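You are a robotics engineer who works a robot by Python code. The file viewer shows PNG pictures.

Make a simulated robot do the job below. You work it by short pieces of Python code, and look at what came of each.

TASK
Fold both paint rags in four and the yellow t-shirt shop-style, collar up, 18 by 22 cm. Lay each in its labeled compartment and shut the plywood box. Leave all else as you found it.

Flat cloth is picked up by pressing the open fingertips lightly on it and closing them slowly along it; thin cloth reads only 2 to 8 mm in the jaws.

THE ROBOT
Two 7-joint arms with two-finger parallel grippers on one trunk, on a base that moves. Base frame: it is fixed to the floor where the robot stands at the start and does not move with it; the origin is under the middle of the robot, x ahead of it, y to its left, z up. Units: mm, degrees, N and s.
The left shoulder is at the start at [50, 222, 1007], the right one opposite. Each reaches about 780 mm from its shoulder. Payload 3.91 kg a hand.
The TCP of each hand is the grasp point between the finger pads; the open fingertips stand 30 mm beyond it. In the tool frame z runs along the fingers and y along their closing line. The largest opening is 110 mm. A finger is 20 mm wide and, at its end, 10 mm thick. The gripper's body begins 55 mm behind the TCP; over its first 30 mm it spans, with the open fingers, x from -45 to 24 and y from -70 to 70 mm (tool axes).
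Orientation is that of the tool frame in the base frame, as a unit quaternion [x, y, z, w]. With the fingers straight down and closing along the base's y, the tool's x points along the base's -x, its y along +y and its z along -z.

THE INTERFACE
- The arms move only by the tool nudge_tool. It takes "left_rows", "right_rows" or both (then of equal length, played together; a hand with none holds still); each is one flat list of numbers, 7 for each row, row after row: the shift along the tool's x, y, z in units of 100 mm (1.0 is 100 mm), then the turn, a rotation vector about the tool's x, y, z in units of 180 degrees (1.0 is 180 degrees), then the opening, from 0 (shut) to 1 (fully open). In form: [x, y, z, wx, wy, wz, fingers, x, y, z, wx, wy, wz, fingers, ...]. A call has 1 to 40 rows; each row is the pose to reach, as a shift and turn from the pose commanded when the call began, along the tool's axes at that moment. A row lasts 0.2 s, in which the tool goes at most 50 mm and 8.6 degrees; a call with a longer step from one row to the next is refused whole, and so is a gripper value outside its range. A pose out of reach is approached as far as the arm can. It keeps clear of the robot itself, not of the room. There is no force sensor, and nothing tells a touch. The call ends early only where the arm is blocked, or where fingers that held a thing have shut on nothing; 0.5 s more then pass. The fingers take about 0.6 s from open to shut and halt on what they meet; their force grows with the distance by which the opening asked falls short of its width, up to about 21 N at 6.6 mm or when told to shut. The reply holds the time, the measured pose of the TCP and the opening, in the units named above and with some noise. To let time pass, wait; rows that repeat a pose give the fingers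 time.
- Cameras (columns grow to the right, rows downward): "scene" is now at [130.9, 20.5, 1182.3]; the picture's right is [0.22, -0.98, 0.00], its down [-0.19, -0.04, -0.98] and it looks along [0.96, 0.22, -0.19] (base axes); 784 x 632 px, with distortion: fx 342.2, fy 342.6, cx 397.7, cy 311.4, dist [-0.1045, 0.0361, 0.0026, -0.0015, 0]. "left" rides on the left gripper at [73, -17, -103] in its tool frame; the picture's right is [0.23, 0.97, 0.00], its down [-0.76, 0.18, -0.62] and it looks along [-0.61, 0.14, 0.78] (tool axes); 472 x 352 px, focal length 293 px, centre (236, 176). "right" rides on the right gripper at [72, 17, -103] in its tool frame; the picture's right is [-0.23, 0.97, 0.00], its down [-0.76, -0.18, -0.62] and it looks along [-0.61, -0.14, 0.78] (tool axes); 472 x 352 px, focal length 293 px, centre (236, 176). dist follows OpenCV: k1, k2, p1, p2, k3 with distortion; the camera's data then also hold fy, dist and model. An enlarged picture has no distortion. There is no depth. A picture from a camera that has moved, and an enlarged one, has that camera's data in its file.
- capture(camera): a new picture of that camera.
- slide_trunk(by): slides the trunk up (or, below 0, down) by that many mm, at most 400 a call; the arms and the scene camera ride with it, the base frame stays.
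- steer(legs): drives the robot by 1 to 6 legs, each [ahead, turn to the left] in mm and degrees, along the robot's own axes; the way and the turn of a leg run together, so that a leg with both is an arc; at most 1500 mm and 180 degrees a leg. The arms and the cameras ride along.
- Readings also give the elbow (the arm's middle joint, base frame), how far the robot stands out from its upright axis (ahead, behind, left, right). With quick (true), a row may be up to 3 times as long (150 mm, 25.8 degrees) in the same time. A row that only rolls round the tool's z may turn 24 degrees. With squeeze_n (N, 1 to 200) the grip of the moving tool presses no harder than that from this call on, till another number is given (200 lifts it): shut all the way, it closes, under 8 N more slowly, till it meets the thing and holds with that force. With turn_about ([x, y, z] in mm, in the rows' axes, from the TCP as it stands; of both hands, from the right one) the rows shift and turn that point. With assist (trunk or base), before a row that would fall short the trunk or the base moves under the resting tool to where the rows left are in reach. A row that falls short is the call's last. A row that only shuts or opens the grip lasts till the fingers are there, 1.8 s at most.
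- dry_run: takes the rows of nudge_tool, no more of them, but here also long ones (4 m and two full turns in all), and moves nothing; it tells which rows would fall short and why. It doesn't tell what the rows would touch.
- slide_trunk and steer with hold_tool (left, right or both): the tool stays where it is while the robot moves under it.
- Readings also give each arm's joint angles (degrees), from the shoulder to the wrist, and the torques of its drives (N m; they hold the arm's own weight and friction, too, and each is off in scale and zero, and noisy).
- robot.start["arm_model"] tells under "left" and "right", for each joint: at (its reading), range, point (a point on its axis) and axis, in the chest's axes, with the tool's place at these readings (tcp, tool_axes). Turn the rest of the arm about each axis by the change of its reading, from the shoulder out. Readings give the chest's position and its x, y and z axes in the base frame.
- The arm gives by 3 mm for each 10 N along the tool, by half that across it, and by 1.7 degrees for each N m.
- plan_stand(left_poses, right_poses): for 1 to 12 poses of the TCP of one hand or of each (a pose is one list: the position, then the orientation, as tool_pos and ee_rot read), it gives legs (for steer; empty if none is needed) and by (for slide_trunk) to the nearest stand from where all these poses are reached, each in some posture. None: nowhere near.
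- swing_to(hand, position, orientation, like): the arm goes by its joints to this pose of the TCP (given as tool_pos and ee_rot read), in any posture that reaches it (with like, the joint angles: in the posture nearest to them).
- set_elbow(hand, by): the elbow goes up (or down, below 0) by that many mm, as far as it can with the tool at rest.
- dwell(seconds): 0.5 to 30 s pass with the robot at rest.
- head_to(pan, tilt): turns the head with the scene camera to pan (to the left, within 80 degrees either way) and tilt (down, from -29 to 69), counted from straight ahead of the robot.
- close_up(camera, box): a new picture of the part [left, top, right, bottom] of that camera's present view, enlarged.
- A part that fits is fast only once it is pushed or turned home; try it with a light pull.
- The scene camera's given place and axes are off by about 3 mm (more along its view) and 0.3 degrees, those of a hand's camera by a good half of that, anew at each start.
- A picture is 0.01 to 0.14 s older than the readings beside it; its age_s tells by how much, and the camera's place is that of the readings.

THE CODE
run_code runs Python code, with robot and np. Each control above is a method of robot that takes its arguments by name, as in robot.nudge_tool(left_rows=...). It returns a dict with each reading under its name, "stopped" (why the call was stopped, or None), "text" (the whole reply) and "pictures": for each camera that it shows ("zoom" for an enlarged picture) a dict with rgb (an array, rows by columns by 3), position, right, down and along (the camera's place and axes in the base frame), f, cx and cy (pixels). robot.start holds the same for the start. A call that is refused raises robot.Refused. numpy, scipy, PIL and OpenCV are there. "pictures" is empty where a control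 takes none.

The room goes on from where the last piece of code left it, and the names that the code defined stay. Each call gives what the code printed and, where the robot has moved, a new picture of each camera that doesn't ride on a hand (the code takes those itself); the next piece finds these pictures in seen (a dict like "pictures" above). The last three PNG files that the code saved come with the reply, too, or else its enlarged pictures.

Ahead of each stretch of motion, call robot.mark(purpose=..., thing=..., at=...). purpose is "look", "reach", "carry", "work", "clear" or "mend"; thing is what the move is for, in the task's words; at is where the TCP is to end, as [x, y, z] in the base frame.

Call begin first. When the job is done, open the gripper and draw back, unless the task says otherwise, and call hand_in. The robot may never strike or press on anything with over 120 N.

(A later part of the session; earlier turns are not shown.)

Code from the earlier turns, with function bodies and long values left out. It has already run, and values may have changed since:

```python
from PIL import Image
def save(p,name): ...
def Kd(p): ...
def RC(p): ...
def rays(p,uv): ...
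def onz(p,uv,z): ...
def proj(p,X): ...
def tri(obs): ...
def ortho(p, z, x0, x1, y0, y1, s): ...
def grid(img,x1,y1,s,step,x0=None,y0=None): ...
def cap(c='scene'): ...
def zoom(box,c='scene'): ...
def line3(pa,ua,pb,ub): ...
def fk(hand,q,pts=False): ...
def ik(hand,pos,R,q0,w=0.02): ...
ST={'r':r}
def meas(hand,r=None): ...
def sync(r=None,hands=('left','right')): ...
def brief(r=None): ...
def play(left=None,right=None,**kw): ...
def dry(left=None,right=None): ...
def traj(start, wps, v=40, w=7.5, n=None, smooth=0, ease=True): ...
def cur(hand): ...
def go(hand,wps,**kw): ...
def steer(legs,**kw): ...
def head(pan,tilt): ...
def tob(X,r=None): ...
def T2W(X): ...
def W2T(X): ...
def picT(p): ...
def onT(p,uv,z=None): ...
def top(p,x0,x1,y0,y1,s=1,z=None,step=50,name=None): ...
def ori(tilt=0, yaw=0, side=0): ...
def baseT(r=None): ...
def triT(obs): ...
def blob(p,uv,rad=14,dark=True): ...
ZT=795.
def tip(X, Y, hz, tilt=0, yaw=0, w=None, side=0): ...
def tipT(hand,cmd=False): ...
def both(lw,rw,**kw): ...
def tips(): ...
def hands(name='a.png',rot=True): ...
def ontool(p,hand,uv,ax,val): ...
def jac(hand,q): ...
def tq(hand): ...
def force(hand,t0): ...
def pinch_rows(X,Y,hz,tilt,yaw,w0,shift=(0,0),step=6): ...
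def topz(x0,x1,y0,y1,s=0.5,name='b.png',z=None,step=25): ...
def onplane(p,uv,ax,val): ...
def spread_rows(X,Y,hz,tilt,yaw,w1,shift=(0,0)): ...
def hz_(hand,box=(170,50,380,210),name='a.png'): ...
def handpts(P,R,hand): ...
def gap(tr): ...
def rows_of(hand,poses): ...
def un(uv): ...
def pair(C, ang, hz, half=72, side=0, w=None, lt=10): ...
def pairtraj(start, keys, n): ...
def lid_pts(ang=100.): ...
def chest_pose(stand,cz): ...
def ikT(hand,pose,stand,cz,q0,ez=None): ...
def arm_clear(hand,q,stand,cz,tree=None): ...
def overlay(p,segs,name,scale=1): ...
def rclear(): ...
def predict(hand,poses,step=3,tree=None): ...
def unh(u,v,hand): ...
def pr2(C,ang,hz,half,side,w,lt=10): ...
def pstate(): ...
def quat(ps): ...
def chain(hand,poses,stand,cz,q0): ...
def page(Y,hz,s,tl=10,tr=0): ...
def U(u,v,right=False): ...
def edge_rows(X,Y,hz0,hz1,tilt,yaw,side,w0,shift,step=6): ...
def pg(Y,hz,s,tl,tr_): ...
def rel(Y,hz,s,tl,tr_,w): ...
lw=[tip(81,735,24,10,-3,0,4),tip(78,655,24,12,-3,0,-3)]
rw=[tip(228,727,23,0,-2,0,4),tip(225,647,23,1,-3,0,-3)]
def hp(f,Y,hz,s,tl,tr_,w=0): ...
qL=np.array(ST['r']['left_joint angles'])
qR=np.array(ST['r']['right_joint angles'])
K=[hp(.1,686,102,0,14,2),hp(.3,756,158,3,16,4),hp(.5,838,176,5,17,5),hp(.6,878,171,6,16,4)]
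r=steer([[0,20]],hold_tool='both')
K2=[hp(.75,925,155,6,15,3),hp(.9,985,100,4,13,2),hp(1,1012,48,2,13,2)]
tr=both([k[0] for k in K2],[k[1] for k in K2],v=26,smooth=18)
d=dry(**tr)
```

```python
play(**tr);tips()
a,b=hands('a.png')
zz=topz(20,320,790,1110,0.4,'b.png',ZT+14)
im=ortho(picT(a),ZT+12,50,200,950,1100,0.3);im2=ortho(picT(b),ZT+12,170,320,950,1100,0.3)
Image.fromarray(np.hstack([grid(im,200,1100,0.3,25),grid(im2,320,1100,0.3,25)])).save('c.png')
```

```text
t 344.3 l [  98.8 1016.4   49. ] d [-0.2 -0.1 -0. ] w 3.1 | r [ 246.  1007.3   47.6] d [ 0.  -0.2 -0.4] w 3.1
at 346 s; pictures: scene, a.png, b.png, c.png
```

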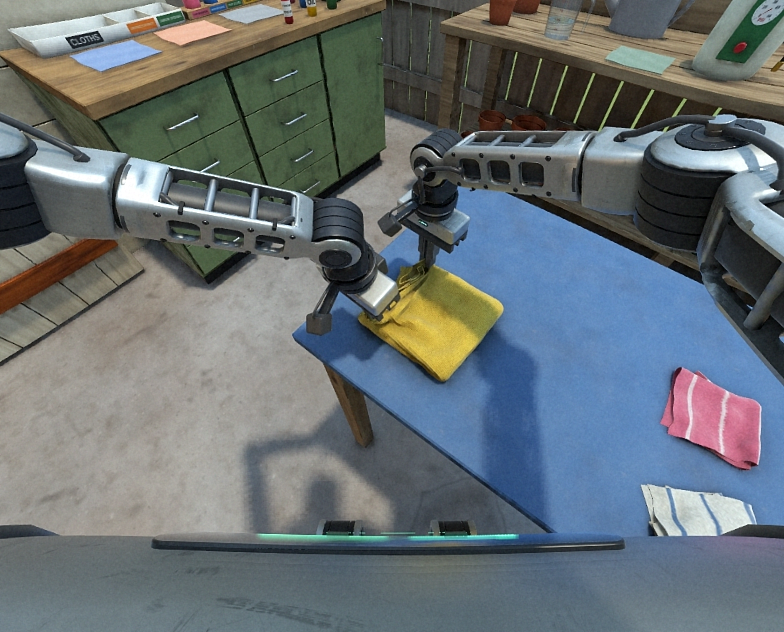

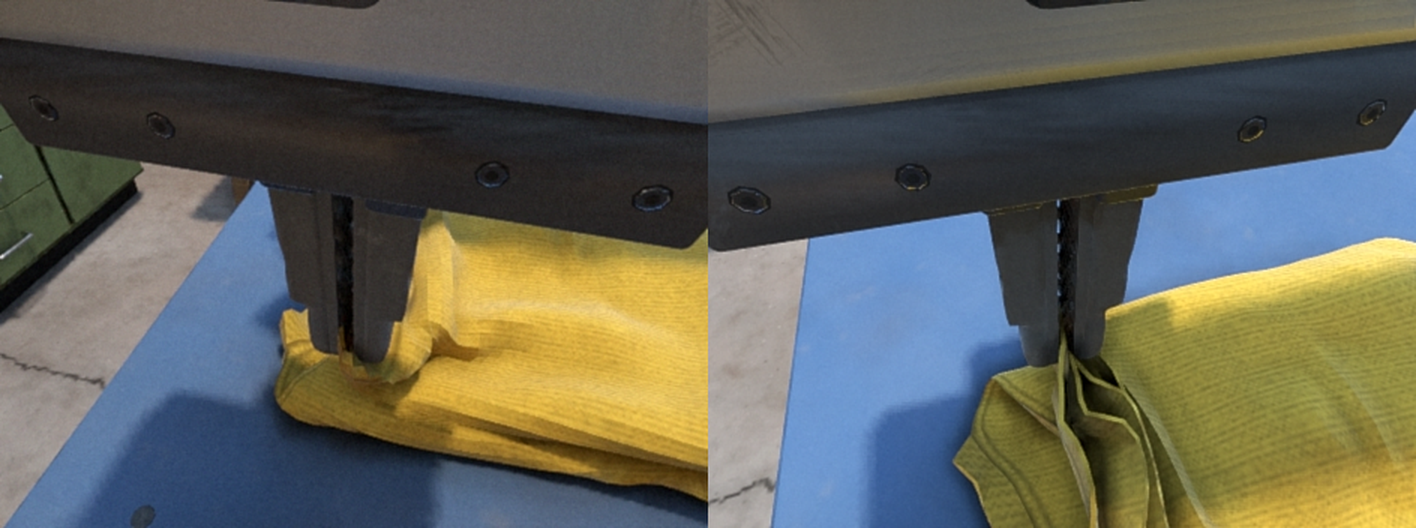

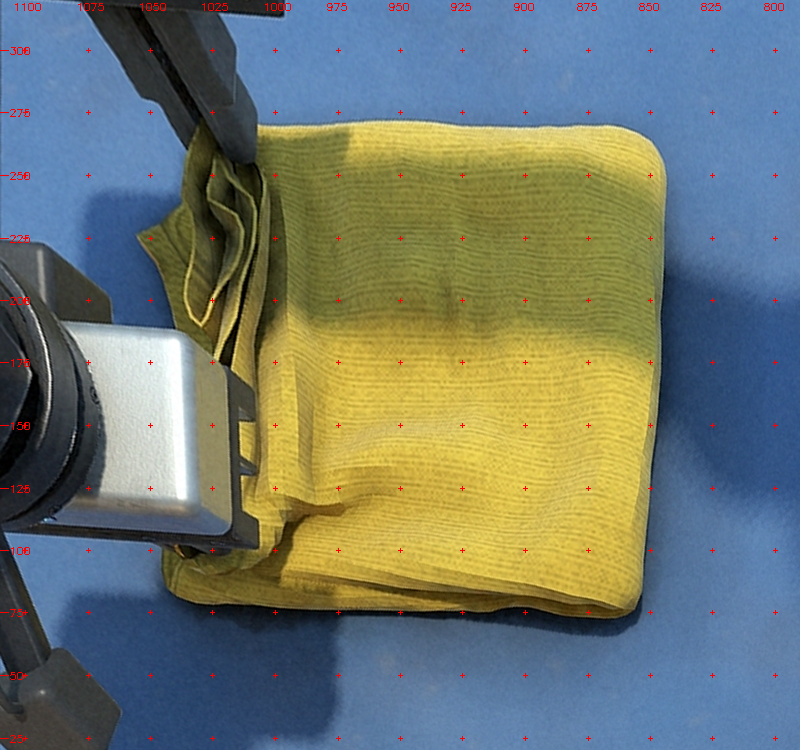

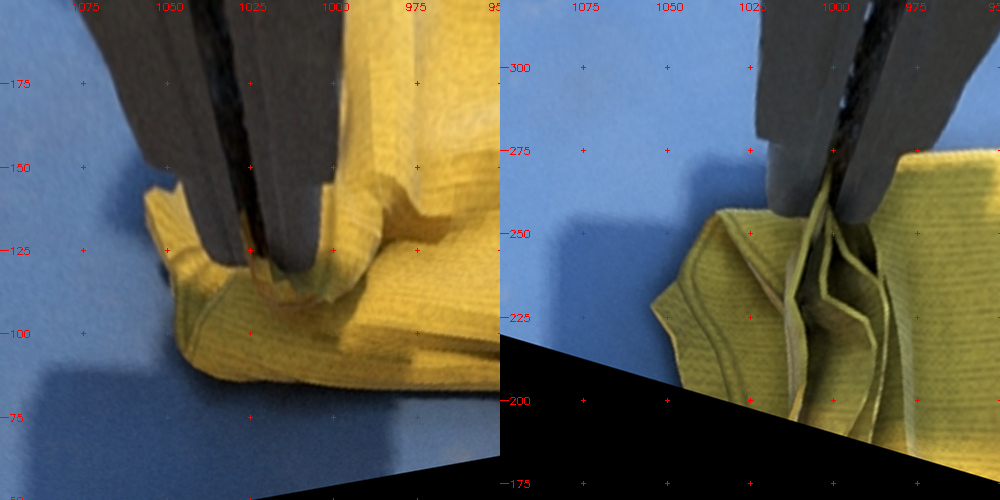

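```python
def hq(Y,hz,w,s=0,tl=12,tr_=2): return tip(96,Y+4.5,hz+1.5,tl,-3,w,s),tip(243,Y-4.5,hz,tr_,-3,w,s)
K=[hq(1016,40,0,1),hq(1021,28,0,0),hq(1023,20,0,-1),hq(1028,18,14,-2),hq(1038,18,26,-3),hq(1048,18,32,-3),hq(1056,20,36,-3),hq(1056,34,38,-2),hq(1042,52,40,0),hq(1028,58,40,0)]
L_=[k[0] for k in K];R_=[k[1] for k in K]
d=dry(left=L_,right=R_);print(d,gap(dict(left=L_,right=R_)))
```

```text
right hand would fall short: row 7 (row 7: the arm is stretched; short by 5.0 mm and 0.0 degrees; another posture of the arm reaches the last pose; with assist the robot looks for a place from which the rows are in reach) [28. 28. 28. 28. 28. 28. 28. 28. 28. 28.]
at 346 s; pictures: scene
```

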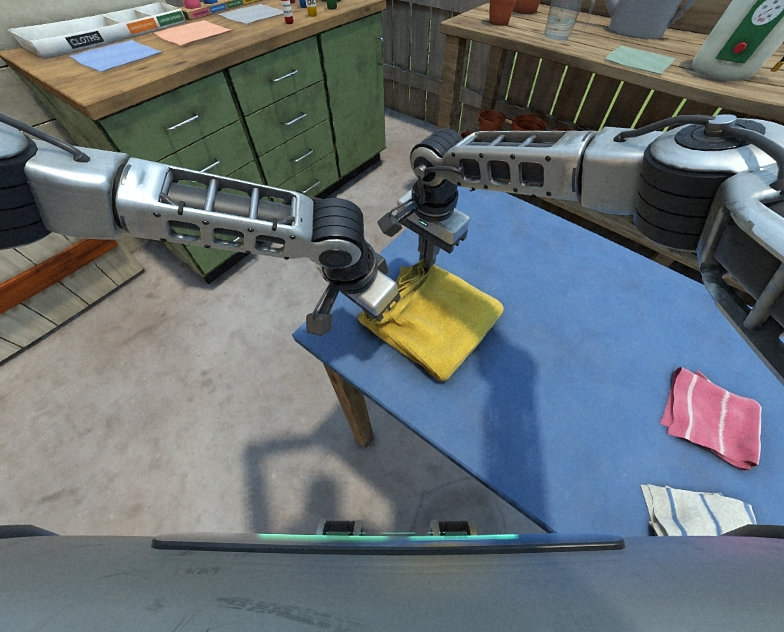

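```python
K=[hq(1016,40,0,2),hq(1021,28,0,2),hq(1023,20,0,2),hq(1028,18,14,2),hq(1038,18,26,3),hq(1048,18,32,4),hq(1056,20,36,5),hq(1056,34,38,5),hq(1042,52,40,3),hq(1028,58,40,1)]
L_=[k[0] for k in K];R_=[k[1] for k in K]
d=dry(left=L_,right=R_);print(d);assert 'every row' in d
robot.mark(purpose='work',thing='yellow t-shirt',at=[float(v) for v in R_[-1][0]])
play(left=L_,right=R_);tips()
a,b=hands('a.png')
zz=topz(20,320,790,1110,0.4,'b.png',ZT+14)
im=ortho(picT(a),ZT+16,50,200,950,1100,0.3);im2=ortho(picT(b),ZT+16,170,320,950,1100,0.3)
Image.fromarray(np.hstack([grid(im,200,1100,0.3,25),grid(im2,320,1100,0.3,25)])).save('c.png')
```

```text
every row is in reach
t 348.3 l [  96.  1032.4   59.9] d [-0.  -0.1  0.4] w 39.8 | r [ 243.1 1023.4   57.9] d [ 0.1 -0.1 -0.1] w 40.1
at 348 s; pictures: scene, a.png, b.png, c.png
```

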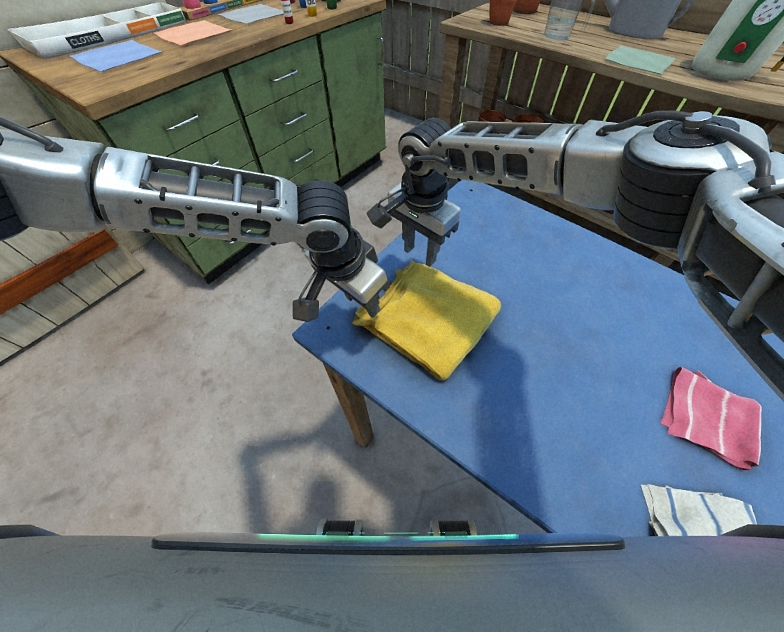

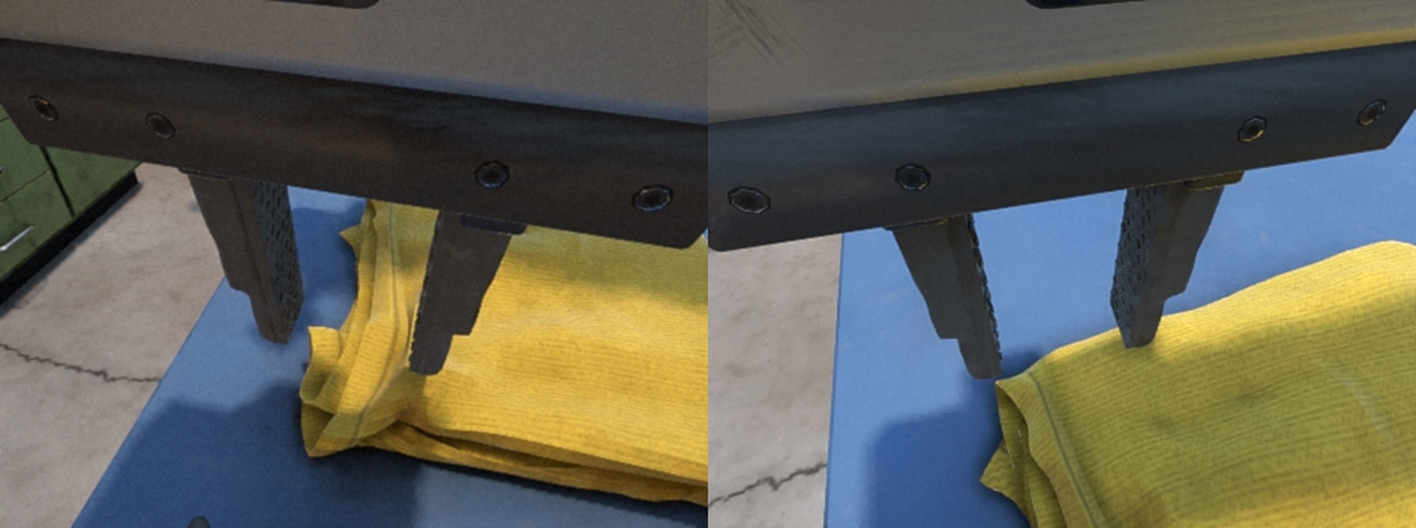

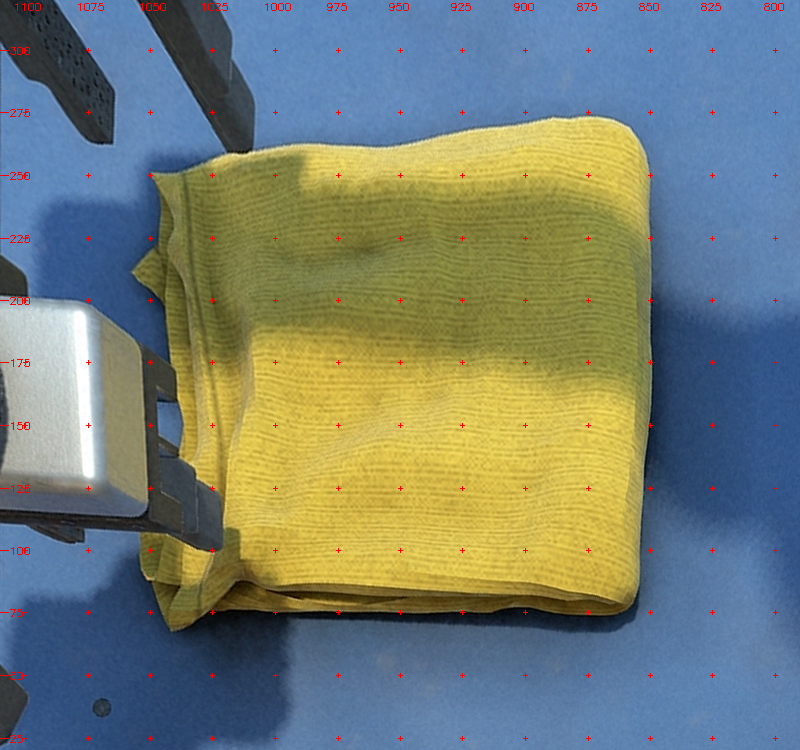

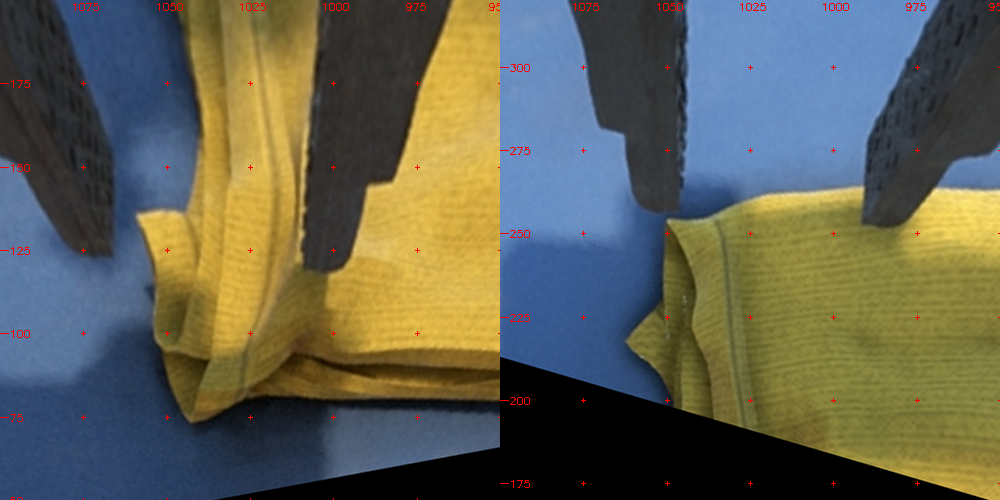

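```python
lw=[tip(100,1022,36,9,-3,42,-3),tip(101,1019.5,11.7,9,-3,42,-3)]
rw=[tip(245,1014,35,-2,-3,42,-3),tip(245,1011.5,10.4,-2,-3,42,-3)]
tr=both(lw,rw,v=16,smooth=6)
L_=tr['left']+edge_rows(101,1019.5,11.7,12.4,9,-3,-3,42,(0,-5),step=5);R_=tr['right']+edge_rows(245,1011.5,10.4,11.1,-2,-3,-3,42,(0,-5),step=5)
d=dry(left=L_,right=R_);print(d,gap(dict(left=L_,right=R_)))
hz_('left',(150,20,330,160),'b.png');hz_('right',(180,0,360,140),'c.png')
```

```text
every row is in reach [28. 28. 28. 28. 28. 28. 28. 28. 28. 28. 28. 28. 28.]
at 348 s; pictures: scene, b.png, c.png
```

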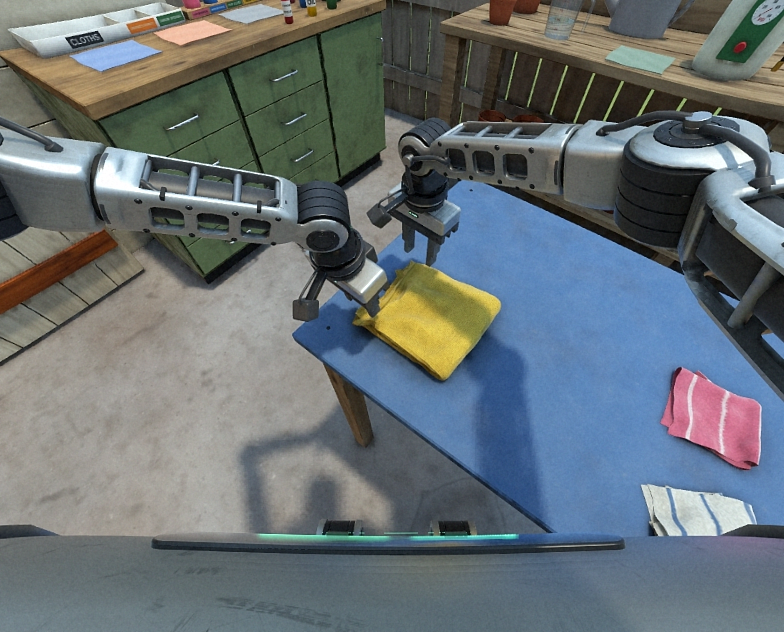

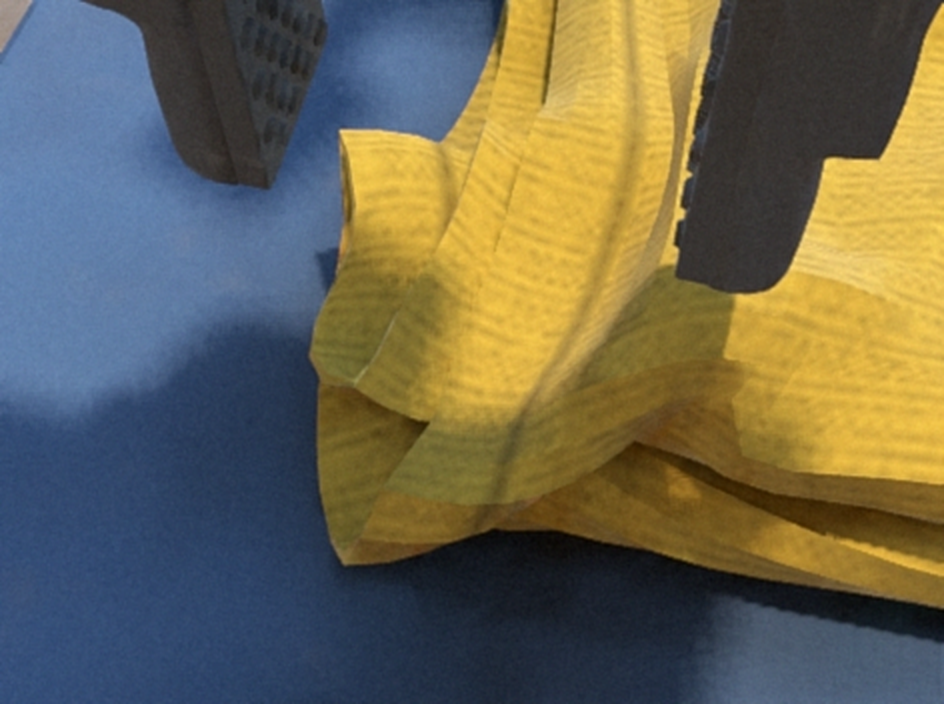

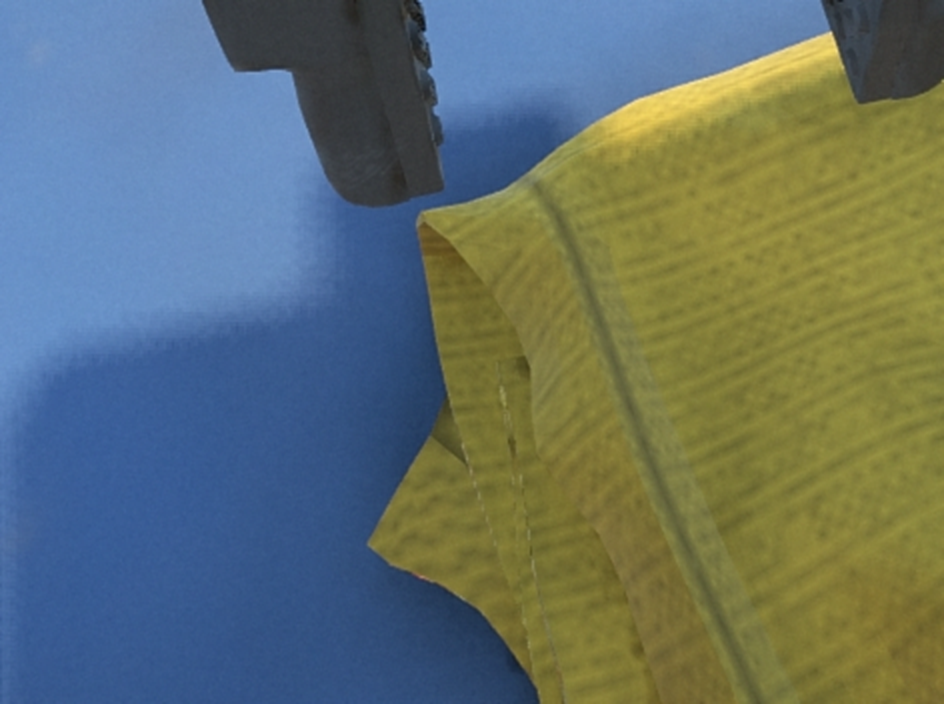

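```python
lw=[tip(100,1019,36,9,-3,42,-3),tip(101,1015,11.7,9,-3,42,-3)]
rw=[tip(245,1012,35,-2,-3,42,-3),tip(245,1008,10.4,-2,-3,42,-3)]
tr=both(lw,rw,v=16,smooth=6)
L_=tr['left']+edge_rows(101,1015,11.7,12.4,9,-3,-3,42,(0,-5),step=5);R_=tr['right']+edge_rows(245,1008,10.4,11.1,-2,-3,-3,42,(0,-5),step=5)
robot.mark(purpose='reach',thing='yellow t-shirt',at=[float(v) for v in R_[-1][0]])
play(left=L_,right=R_);tips()
a,b=hands('b.png')
if min(ST['r']['left_gripper_width'],ST['r']['right_gripper_width'])>8:
    robot.mark(purpose='carry',thing='yellow t-shirt',at=[float(v) for v in tip(290,125,20)[0]])
    tr=both([tip(100,998,70,10,-3,0,0)],[tip(245,991,69,0,-3,0,0)],v=20)
    play(**tr);tips();a,b=hands('a.png')
    zz=zoom((330,230,530,400));save(zz,'c.png')
```

```text
t 356.9 l [ 101.5 1009.9   13.8] d [ 0.5 -0.1  1.4] w 8.5 | r [ 244.6 1003.6   12.5] d [-0.4  0.6  1.4] w 4.4
at 357 s; pictures: scene, b.png
```

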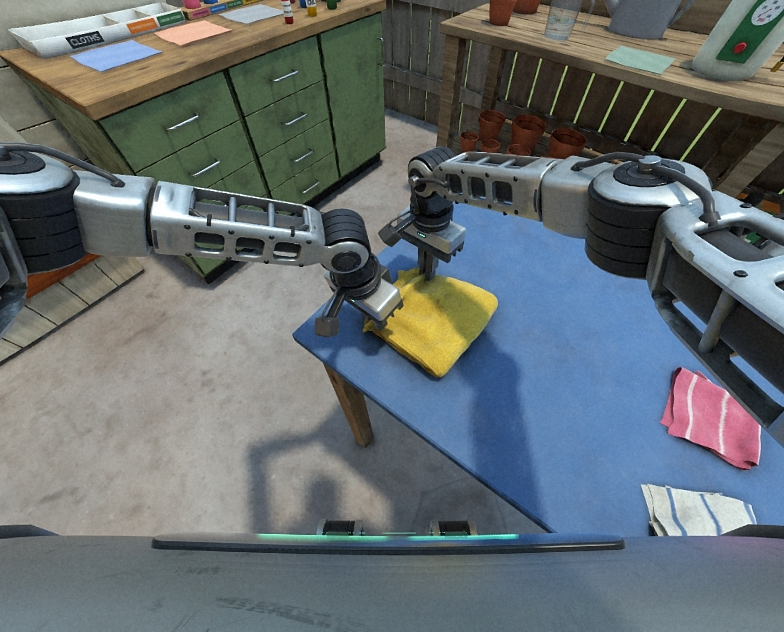

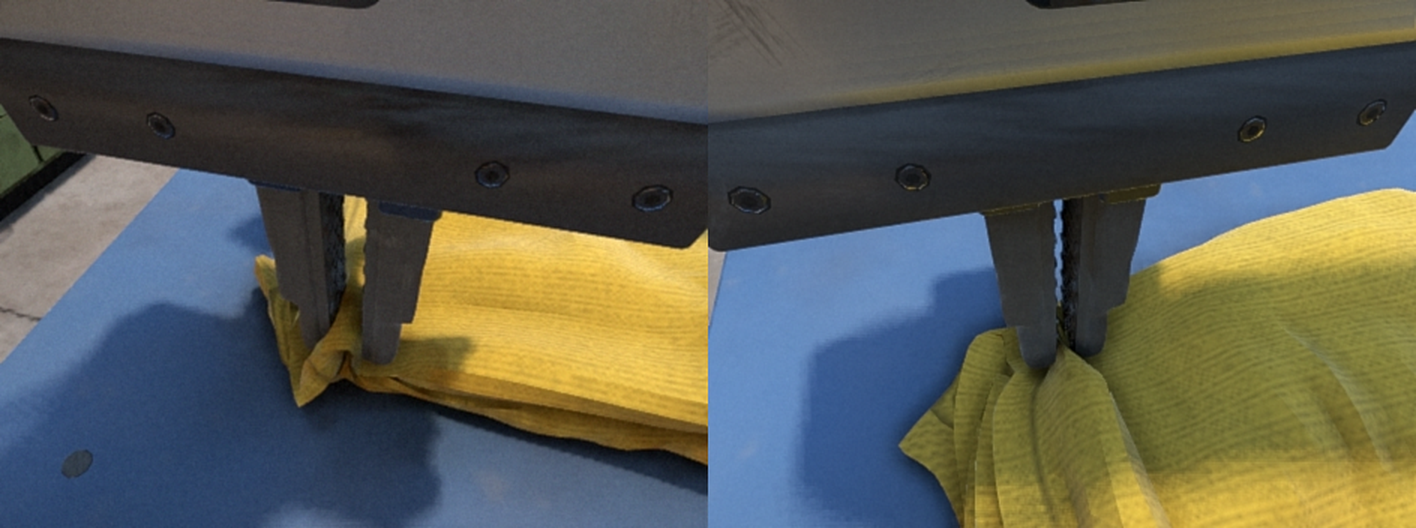

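```python
hz_('left',(180,60,330,175),'b.png');hz_('right',(190,10,370,145),'c.png')
zz=zoom((340,250,460,350));save(zz,'a.png')
```

```text
at 357 s; pictures: b.png, c.png, a.png
```

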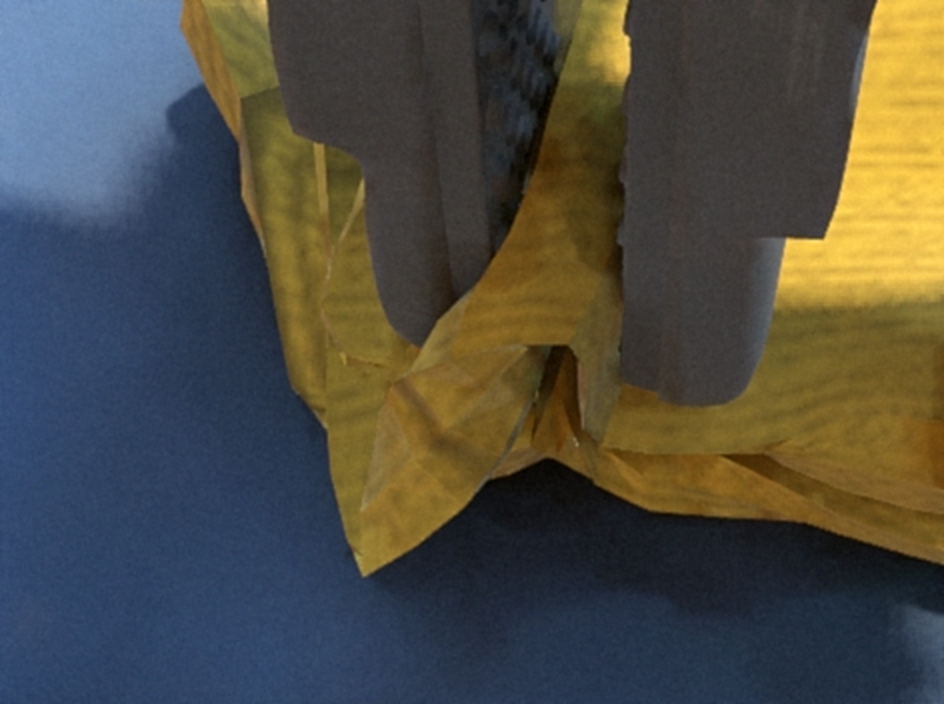

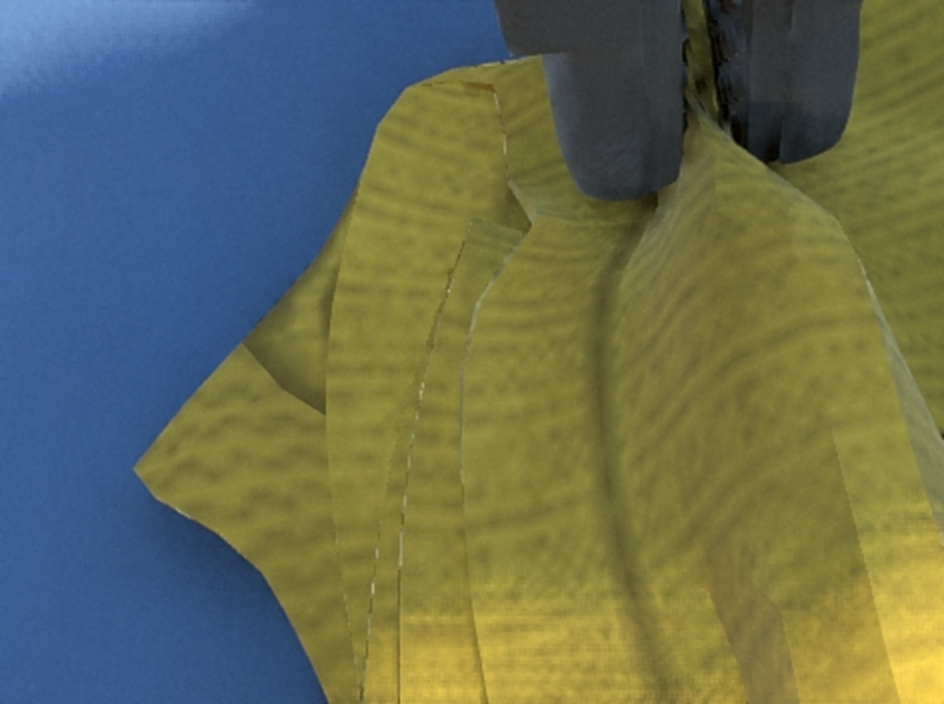

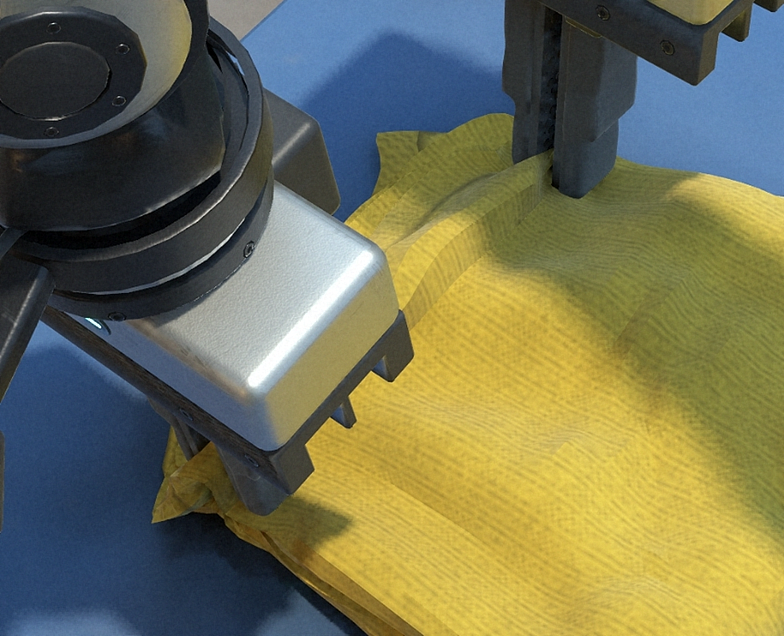

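```python
R_=[tip(245,1006,11.6,-2,-3,14,-3),tip(245,1009,11.6,-2,-3,24,-3),tip(245,1012,11.8,-2,-3,34,-3),tip(245,1013,13,-2,-3,44,-3),tip(245,1015,26,-2,-3,52,-3),tip(245,1020,40,-2,-3,58,-3),tip(245,1022,44,-2,-3,58,-3)]
L_=[cur('left')]*3+[tip(101,1009,18,9,-3,0,-3),tip(101,1007,30,9,-3,0,-3),tip(101,1005,42,9,-3,0,-3),tip(101,1004,46,9,-3,0,-3)]
d=dry(left=L_,right=R_);print(d);assert 'every row' in d
robot.mark(purpose='mend',thing='yellow t-shirt',at=[float(v) for v in R_[-1][0]])
play(left=L_,right=R_);tips()
hz_('left',(160,10,360,160),'b.png');hz_('right',(190,0,370,135),'c.png')
zz=zoom((330,240,510,390));save(zz,'a.png')
```

```text
every row is in reach
t 358.8 l [ 100.5 1004.2   46.3] d [-0.5  0.2  0.3] w 8.2 | r [ 244.8 1021.8   44. ] d [-0.2 -0.2 -0. ] w 58.5
at 359 s; pictures: scene, b.png, c.png, a.png
```

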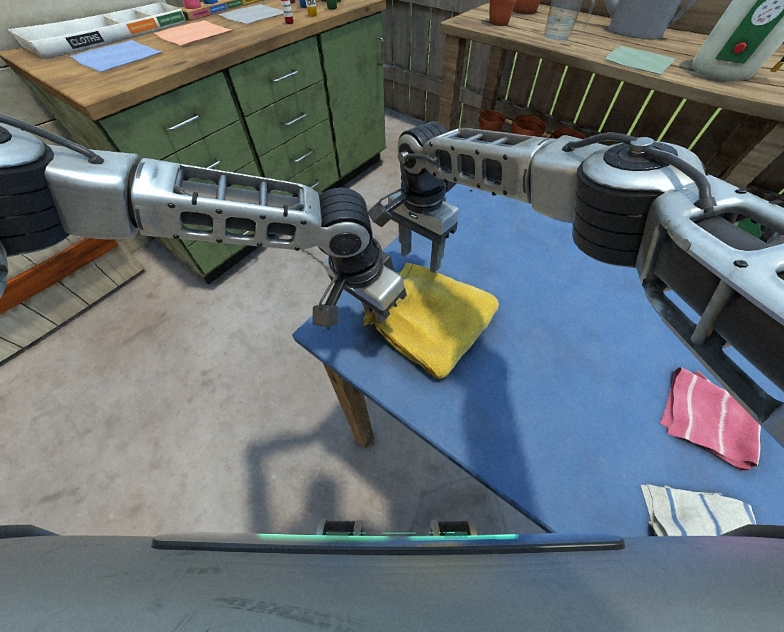

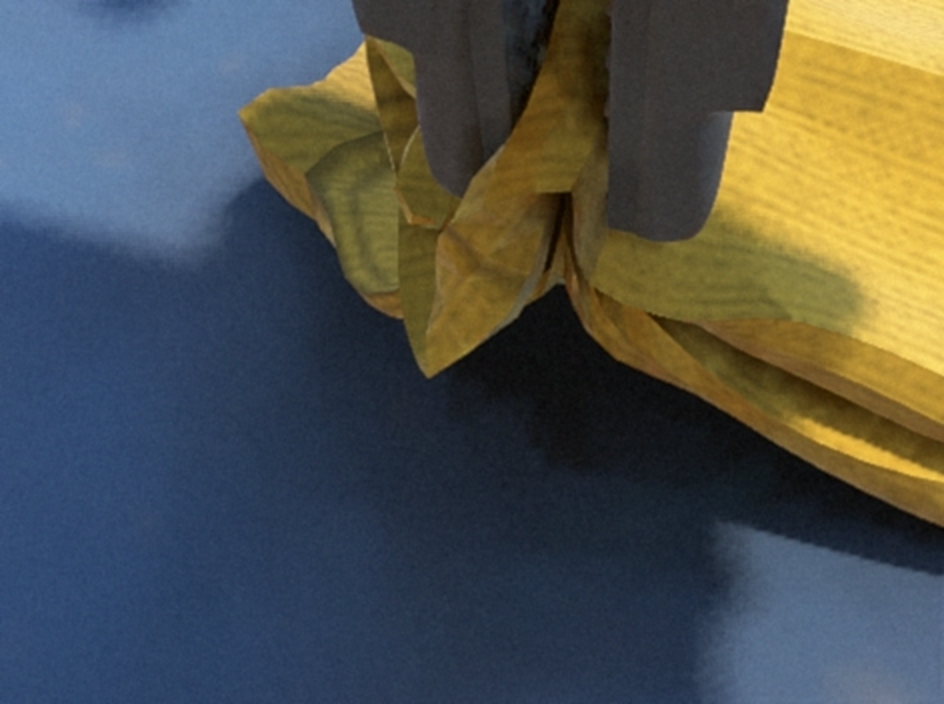

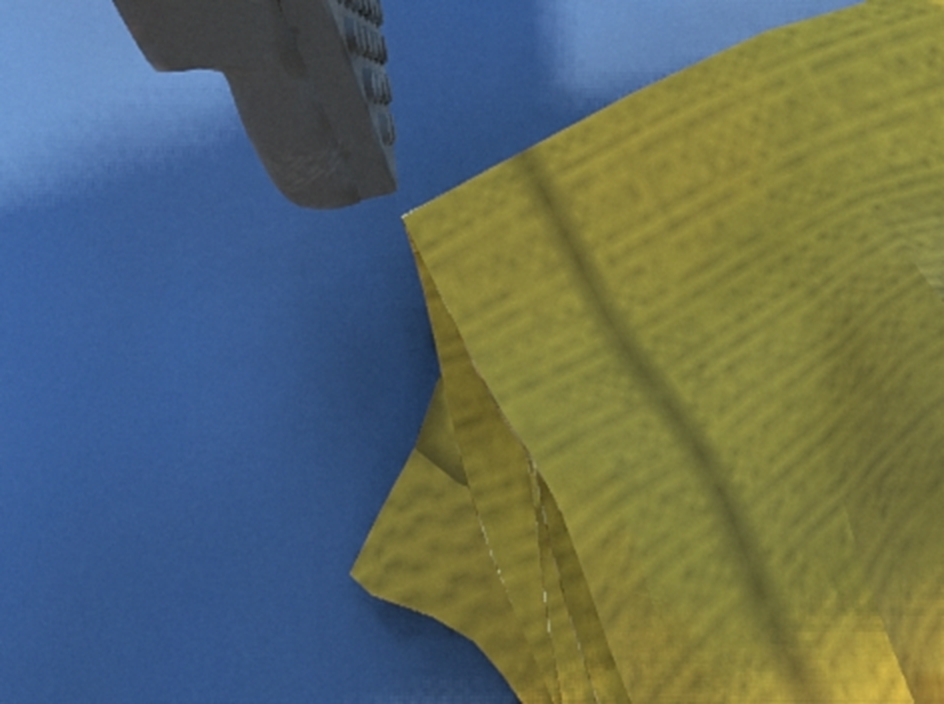

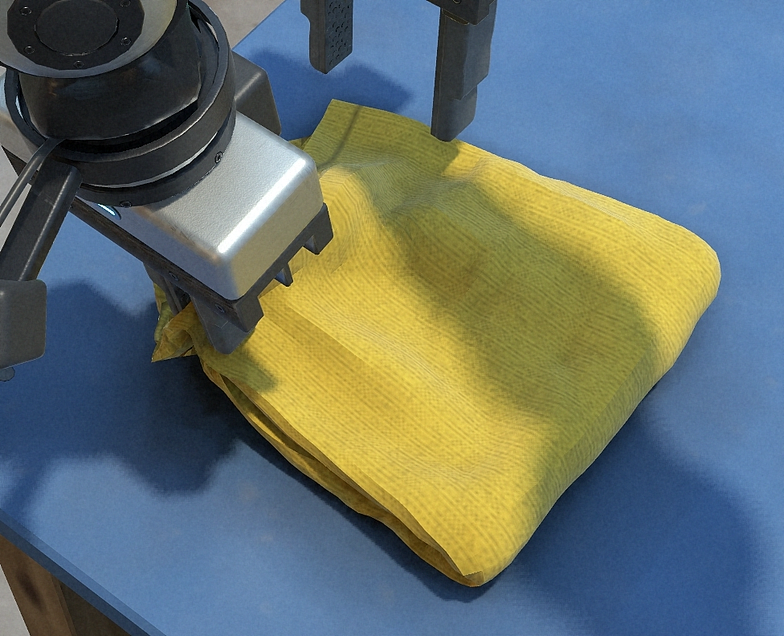

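```python
b=cap('right')
def unz(u,v,box): return [box[2]-u/944*(box[2]-box[0])-0.5,box[3]-v/704*(box[3]-box[1])-0.5]
bx=(190,0,370,135)
print(triT([(b,unz(403,215,bx)),(zz,[332,99])]))
print(onplane(b,[unz(350,573,bx),unz(413,448,bx),unz(441,378,bx)],2,ZT+7).round(1))
qL=np.array(ST['r']['left_joint angles']);qR=np.array(ST['r']['right_joint angles']);print(qL,qR,ST['r']['chest position'])
for hd in (37,45,52):
    print(hd,chain('right',[tip(243,1028,9,0,-3,0,-8),tip(243,1010,11,0,-3,0,-15),tip(243,1004,12,0,-3,0,-20)],(-222,717,hd),1190,qR),chain('left',[tip(101,1004,46,12,-3,0,-3)],(-222,717,hd),1190,qL))
```

```text
(array([ 246.3, 1054.1,  804.3]), [2.1, 2.1])
[[ 213.7 1064.2    7. ]
 [ 223.8 1056.2    7. ]
 [ 230.1 1052.1    7. ]]
[  83.7   21.9 -110.7   96.1   77.6  -58.9   38.5] [  78.9   -1.3 -105.3   36.8  -83.2   75.5 -101.3] [1365.2, 600.0, 1207.8]
37 [(array([  73.,  -17., -106.,    8.,  -85.,   80., -113.]), 6), (array([  73.,  -18., -107.,    8.,  -87.,   85., -112.]), 13), (array([  73.,  -18., -107.,    8.,  -88.,   89., -112.]), 23)] [(array([  85.,   25., -110.,  100.,   76.,  -58.,   41.]), 0)]
45 [(array([  78.,    5., -108.,   40.,  -84.,   77.,  -96.]), 0), (array([  77.,    1., -109.,   33.,  -83.,   84.,  -99.]), 0), (array([  75.,   -6., -110.,   18.,  -83.,   89., -106.]), 0)] [(array([  84.,   15., -108.,   92.,   79.,  -59.,   34.]), 0)]
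52 [(array([  80.,   19., -109.,   55.,  -85.,   75.,  -88.]), 0), (array([  80.,   16., -110.,   51.,  -83.,   81.,  -90.]), 0), (array([  79.,   12., -111.,   44.,  -82.,   86.,  -93.]), 0)] [(array([  83.,    6., -107.,   85.,   81.,  -60.,   27.]), 0)]
at 359 s; pictures: none, as the robot has not moved
```

```python
robot.mark(purpose='mend',thing='yellow t-shirt',at=[float(v) for v in tip(235,1016,10)[0]])
r=steer([[0,14]],hold_tool='both');print(r['stopped'],baseT());tips()
def scoop(X,Yin,w0,tilt,yaw,stepmm=9.3,sgn=-1,zt=5.4,cap_=20,press=1.8,dirv=(0,1),dw=5):
    # inner finger face stays at (X,Yin); the outer finger comes from direction dirv
    ws=list(np.linspace(w0,13,int(round((w0-13)/dw))+1))+[0,0];out=[]
    for i,w_ in enumerate(ws):
        we=w_ if i==0 else max(9,0.5*(w_+ws[min(i+1,len(ws)-1)]))
        a_=min(cap_,np.degrees(np.arcsin(min(.9,stepmm/(we+8)))));h=we/2*np.cos(np.radians(a_))
        out.append(tip(X+dirv[0]*h,Yin+dirv[1]*h,zt+(we/2+8)*np.sin(np.radians(a_))-press+10*abs(np.sin(np.radians(tilt))),tilt,yaw,w_,sgn*a_))
    return out
S_r=scoop(236,1012,52,0,-3)
R_=traj(cur('right'),[tip(237,1038,32,0,-3,53,-8),S_r[0]],v=14,smooth=5)+S_r[1:]
L_=traj(cur('left'),[tip(102,1010,30,16,-3,0,-9)],n=5)+traj(tip(102,1010,30,16,-3,0,-9),[tip(102,1010,30,16,-3,0,-16)],n=len(R_)-5)
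d=dry(left=L_,right=R_);print(d,gap(dict(left=L_,right=R_)))
```

```text
t 361.8 stopped None base [1367.3, 602.8, -32.9] chest z 1209.1 out [600.0, 290.0, 290.0, 400.0]
  left [1680.8  312.7  870.5] err [0. 0. 0.] z [-0.05, -0.16, -0.99] y [1.0, 0.04, -0.05] w 8.2 q [81.0, 4.0, -108.0, 81.0, 82.0, -61.0, 26.0] el [1775.0, 601.0, 1156.0]
  right [1712.9  164.9  869. ] err [0. 0. 0.] z [-0.06, 0.04, -1.0] y [1.0, 0.05, -0.06] w 58.5 q [83.0, 25.0, -108.0, 65.0, -84.0, 71.0, -86.0] el [1457.0, 145.0, 1167.0]
None [-223.5  722.2   51.4]
t 361.8 l [ 101.  1003.6   45.9] d [0. 0. 0.] w 8.2 | r [ 245.3 1021.1   44.1] d [0. 0. 0.] w 58.5
every row is in reach [25. 23. 24. 22. 21. 21. 21. 21. 21. 21. 21. 21. 20. 20. 20.]
at 362 s; pictures: scene
```

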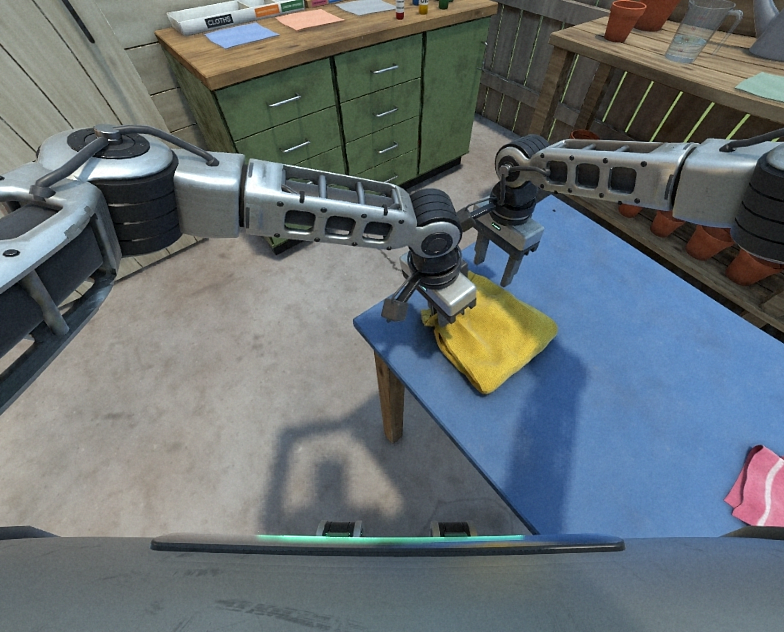

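```python
b=cap('right');im2=ortho(picT(b),ZT+9,170,320,950,1100,0.3);Image.fromarray(grid(im2,320,1100,0.3,25)).save('a.png')
L_=traj(cur('left'),[tip(102,1009,26,18,-3,0,-7)],n=5)+traj(tip(102,1009,26,18,-3,0,-7),[tip(102,1009,26,18,-3,0,-12)],n=len(R_)-5)
d=dry(left=L_,right=R_);print(d,gap(dict(left=L_,right=R_)));assert 'every row' in d
play(left=L_,right=R_);tips()
hz_('left',(160,10,360,160),'b.png');hz_('right',(170,10,370,160),'c.png')
```

```text
every row is in reach [26. 25. 27. 27. 26. 26. 26. 25. 25. 26. 26. 26. 24. 24. 24.]
t 364.8 l [ 101.7 1009.8   26.4] d [-0.3  0.8  0.4] w 7.8 | r [ 235.6 1016.3   10.1] d [-0.4  0.1  2.2] w 7.8
at 365 s; pictures: scene, a.png, b.png, c.png
```

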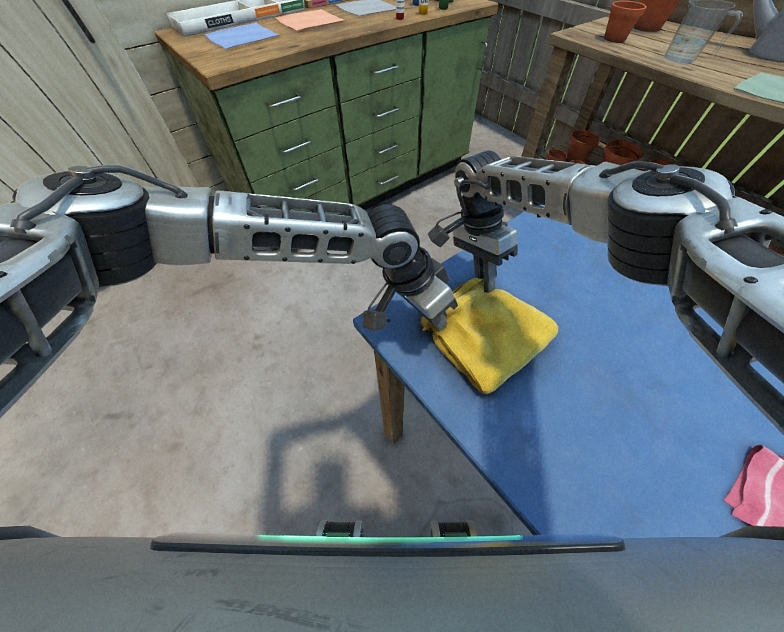

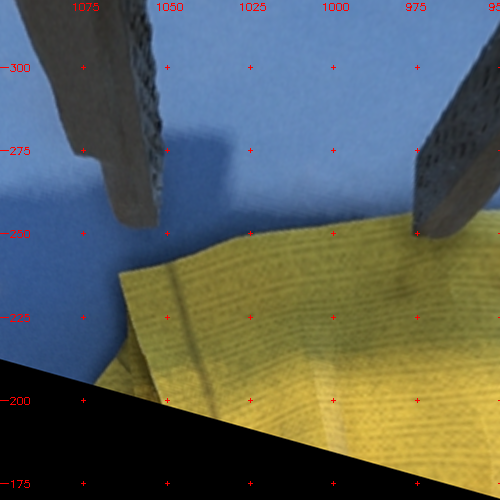

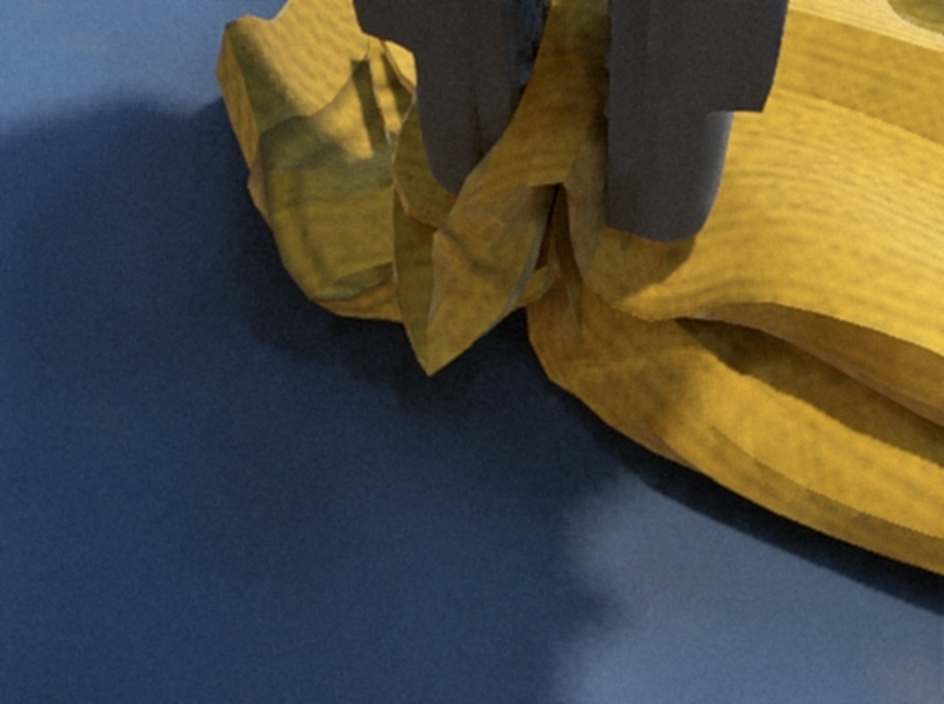

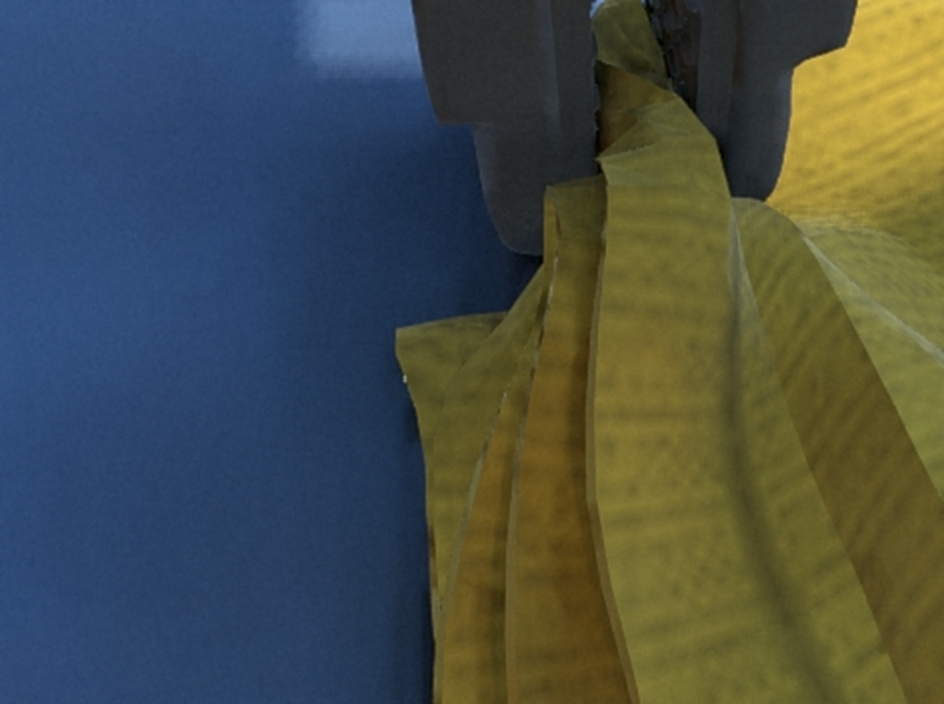

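```python
lw=[tip(101,1006,45,18,-3,0,-11),tip(99,990,90,18,-3,0,-6)]
rw=[tip(236,1012,42,0,-3,0,-16),tip(237,992,90,0,-3,0,-8)]
tr=both(lw,rw,v=20,smooth=8)
d=dry(**tr);print(d,gap(tr));assert 'every row' in d
robot.mark(purpose='carry',thing='yellow t-shirt',at=[float(v) for v in tip(290,125,20)[0]])
play(**tr);tips();a,b=hands('a.png')
zz=zoom((390,230,590,410));save(zz,'c.png')
```

```text
every row is in reach [25. 26. 29. 32. 36. 37.]
t 366.5 l [ 99.1 989.6  90. ] d [ 0.1 -0.4  0. ] w 7.8 | r [236.8 992.3  90.4] d [-0.2  0.3  0.4] w 7.1
at 367 s; pictures: scene, a.png, c.png
```

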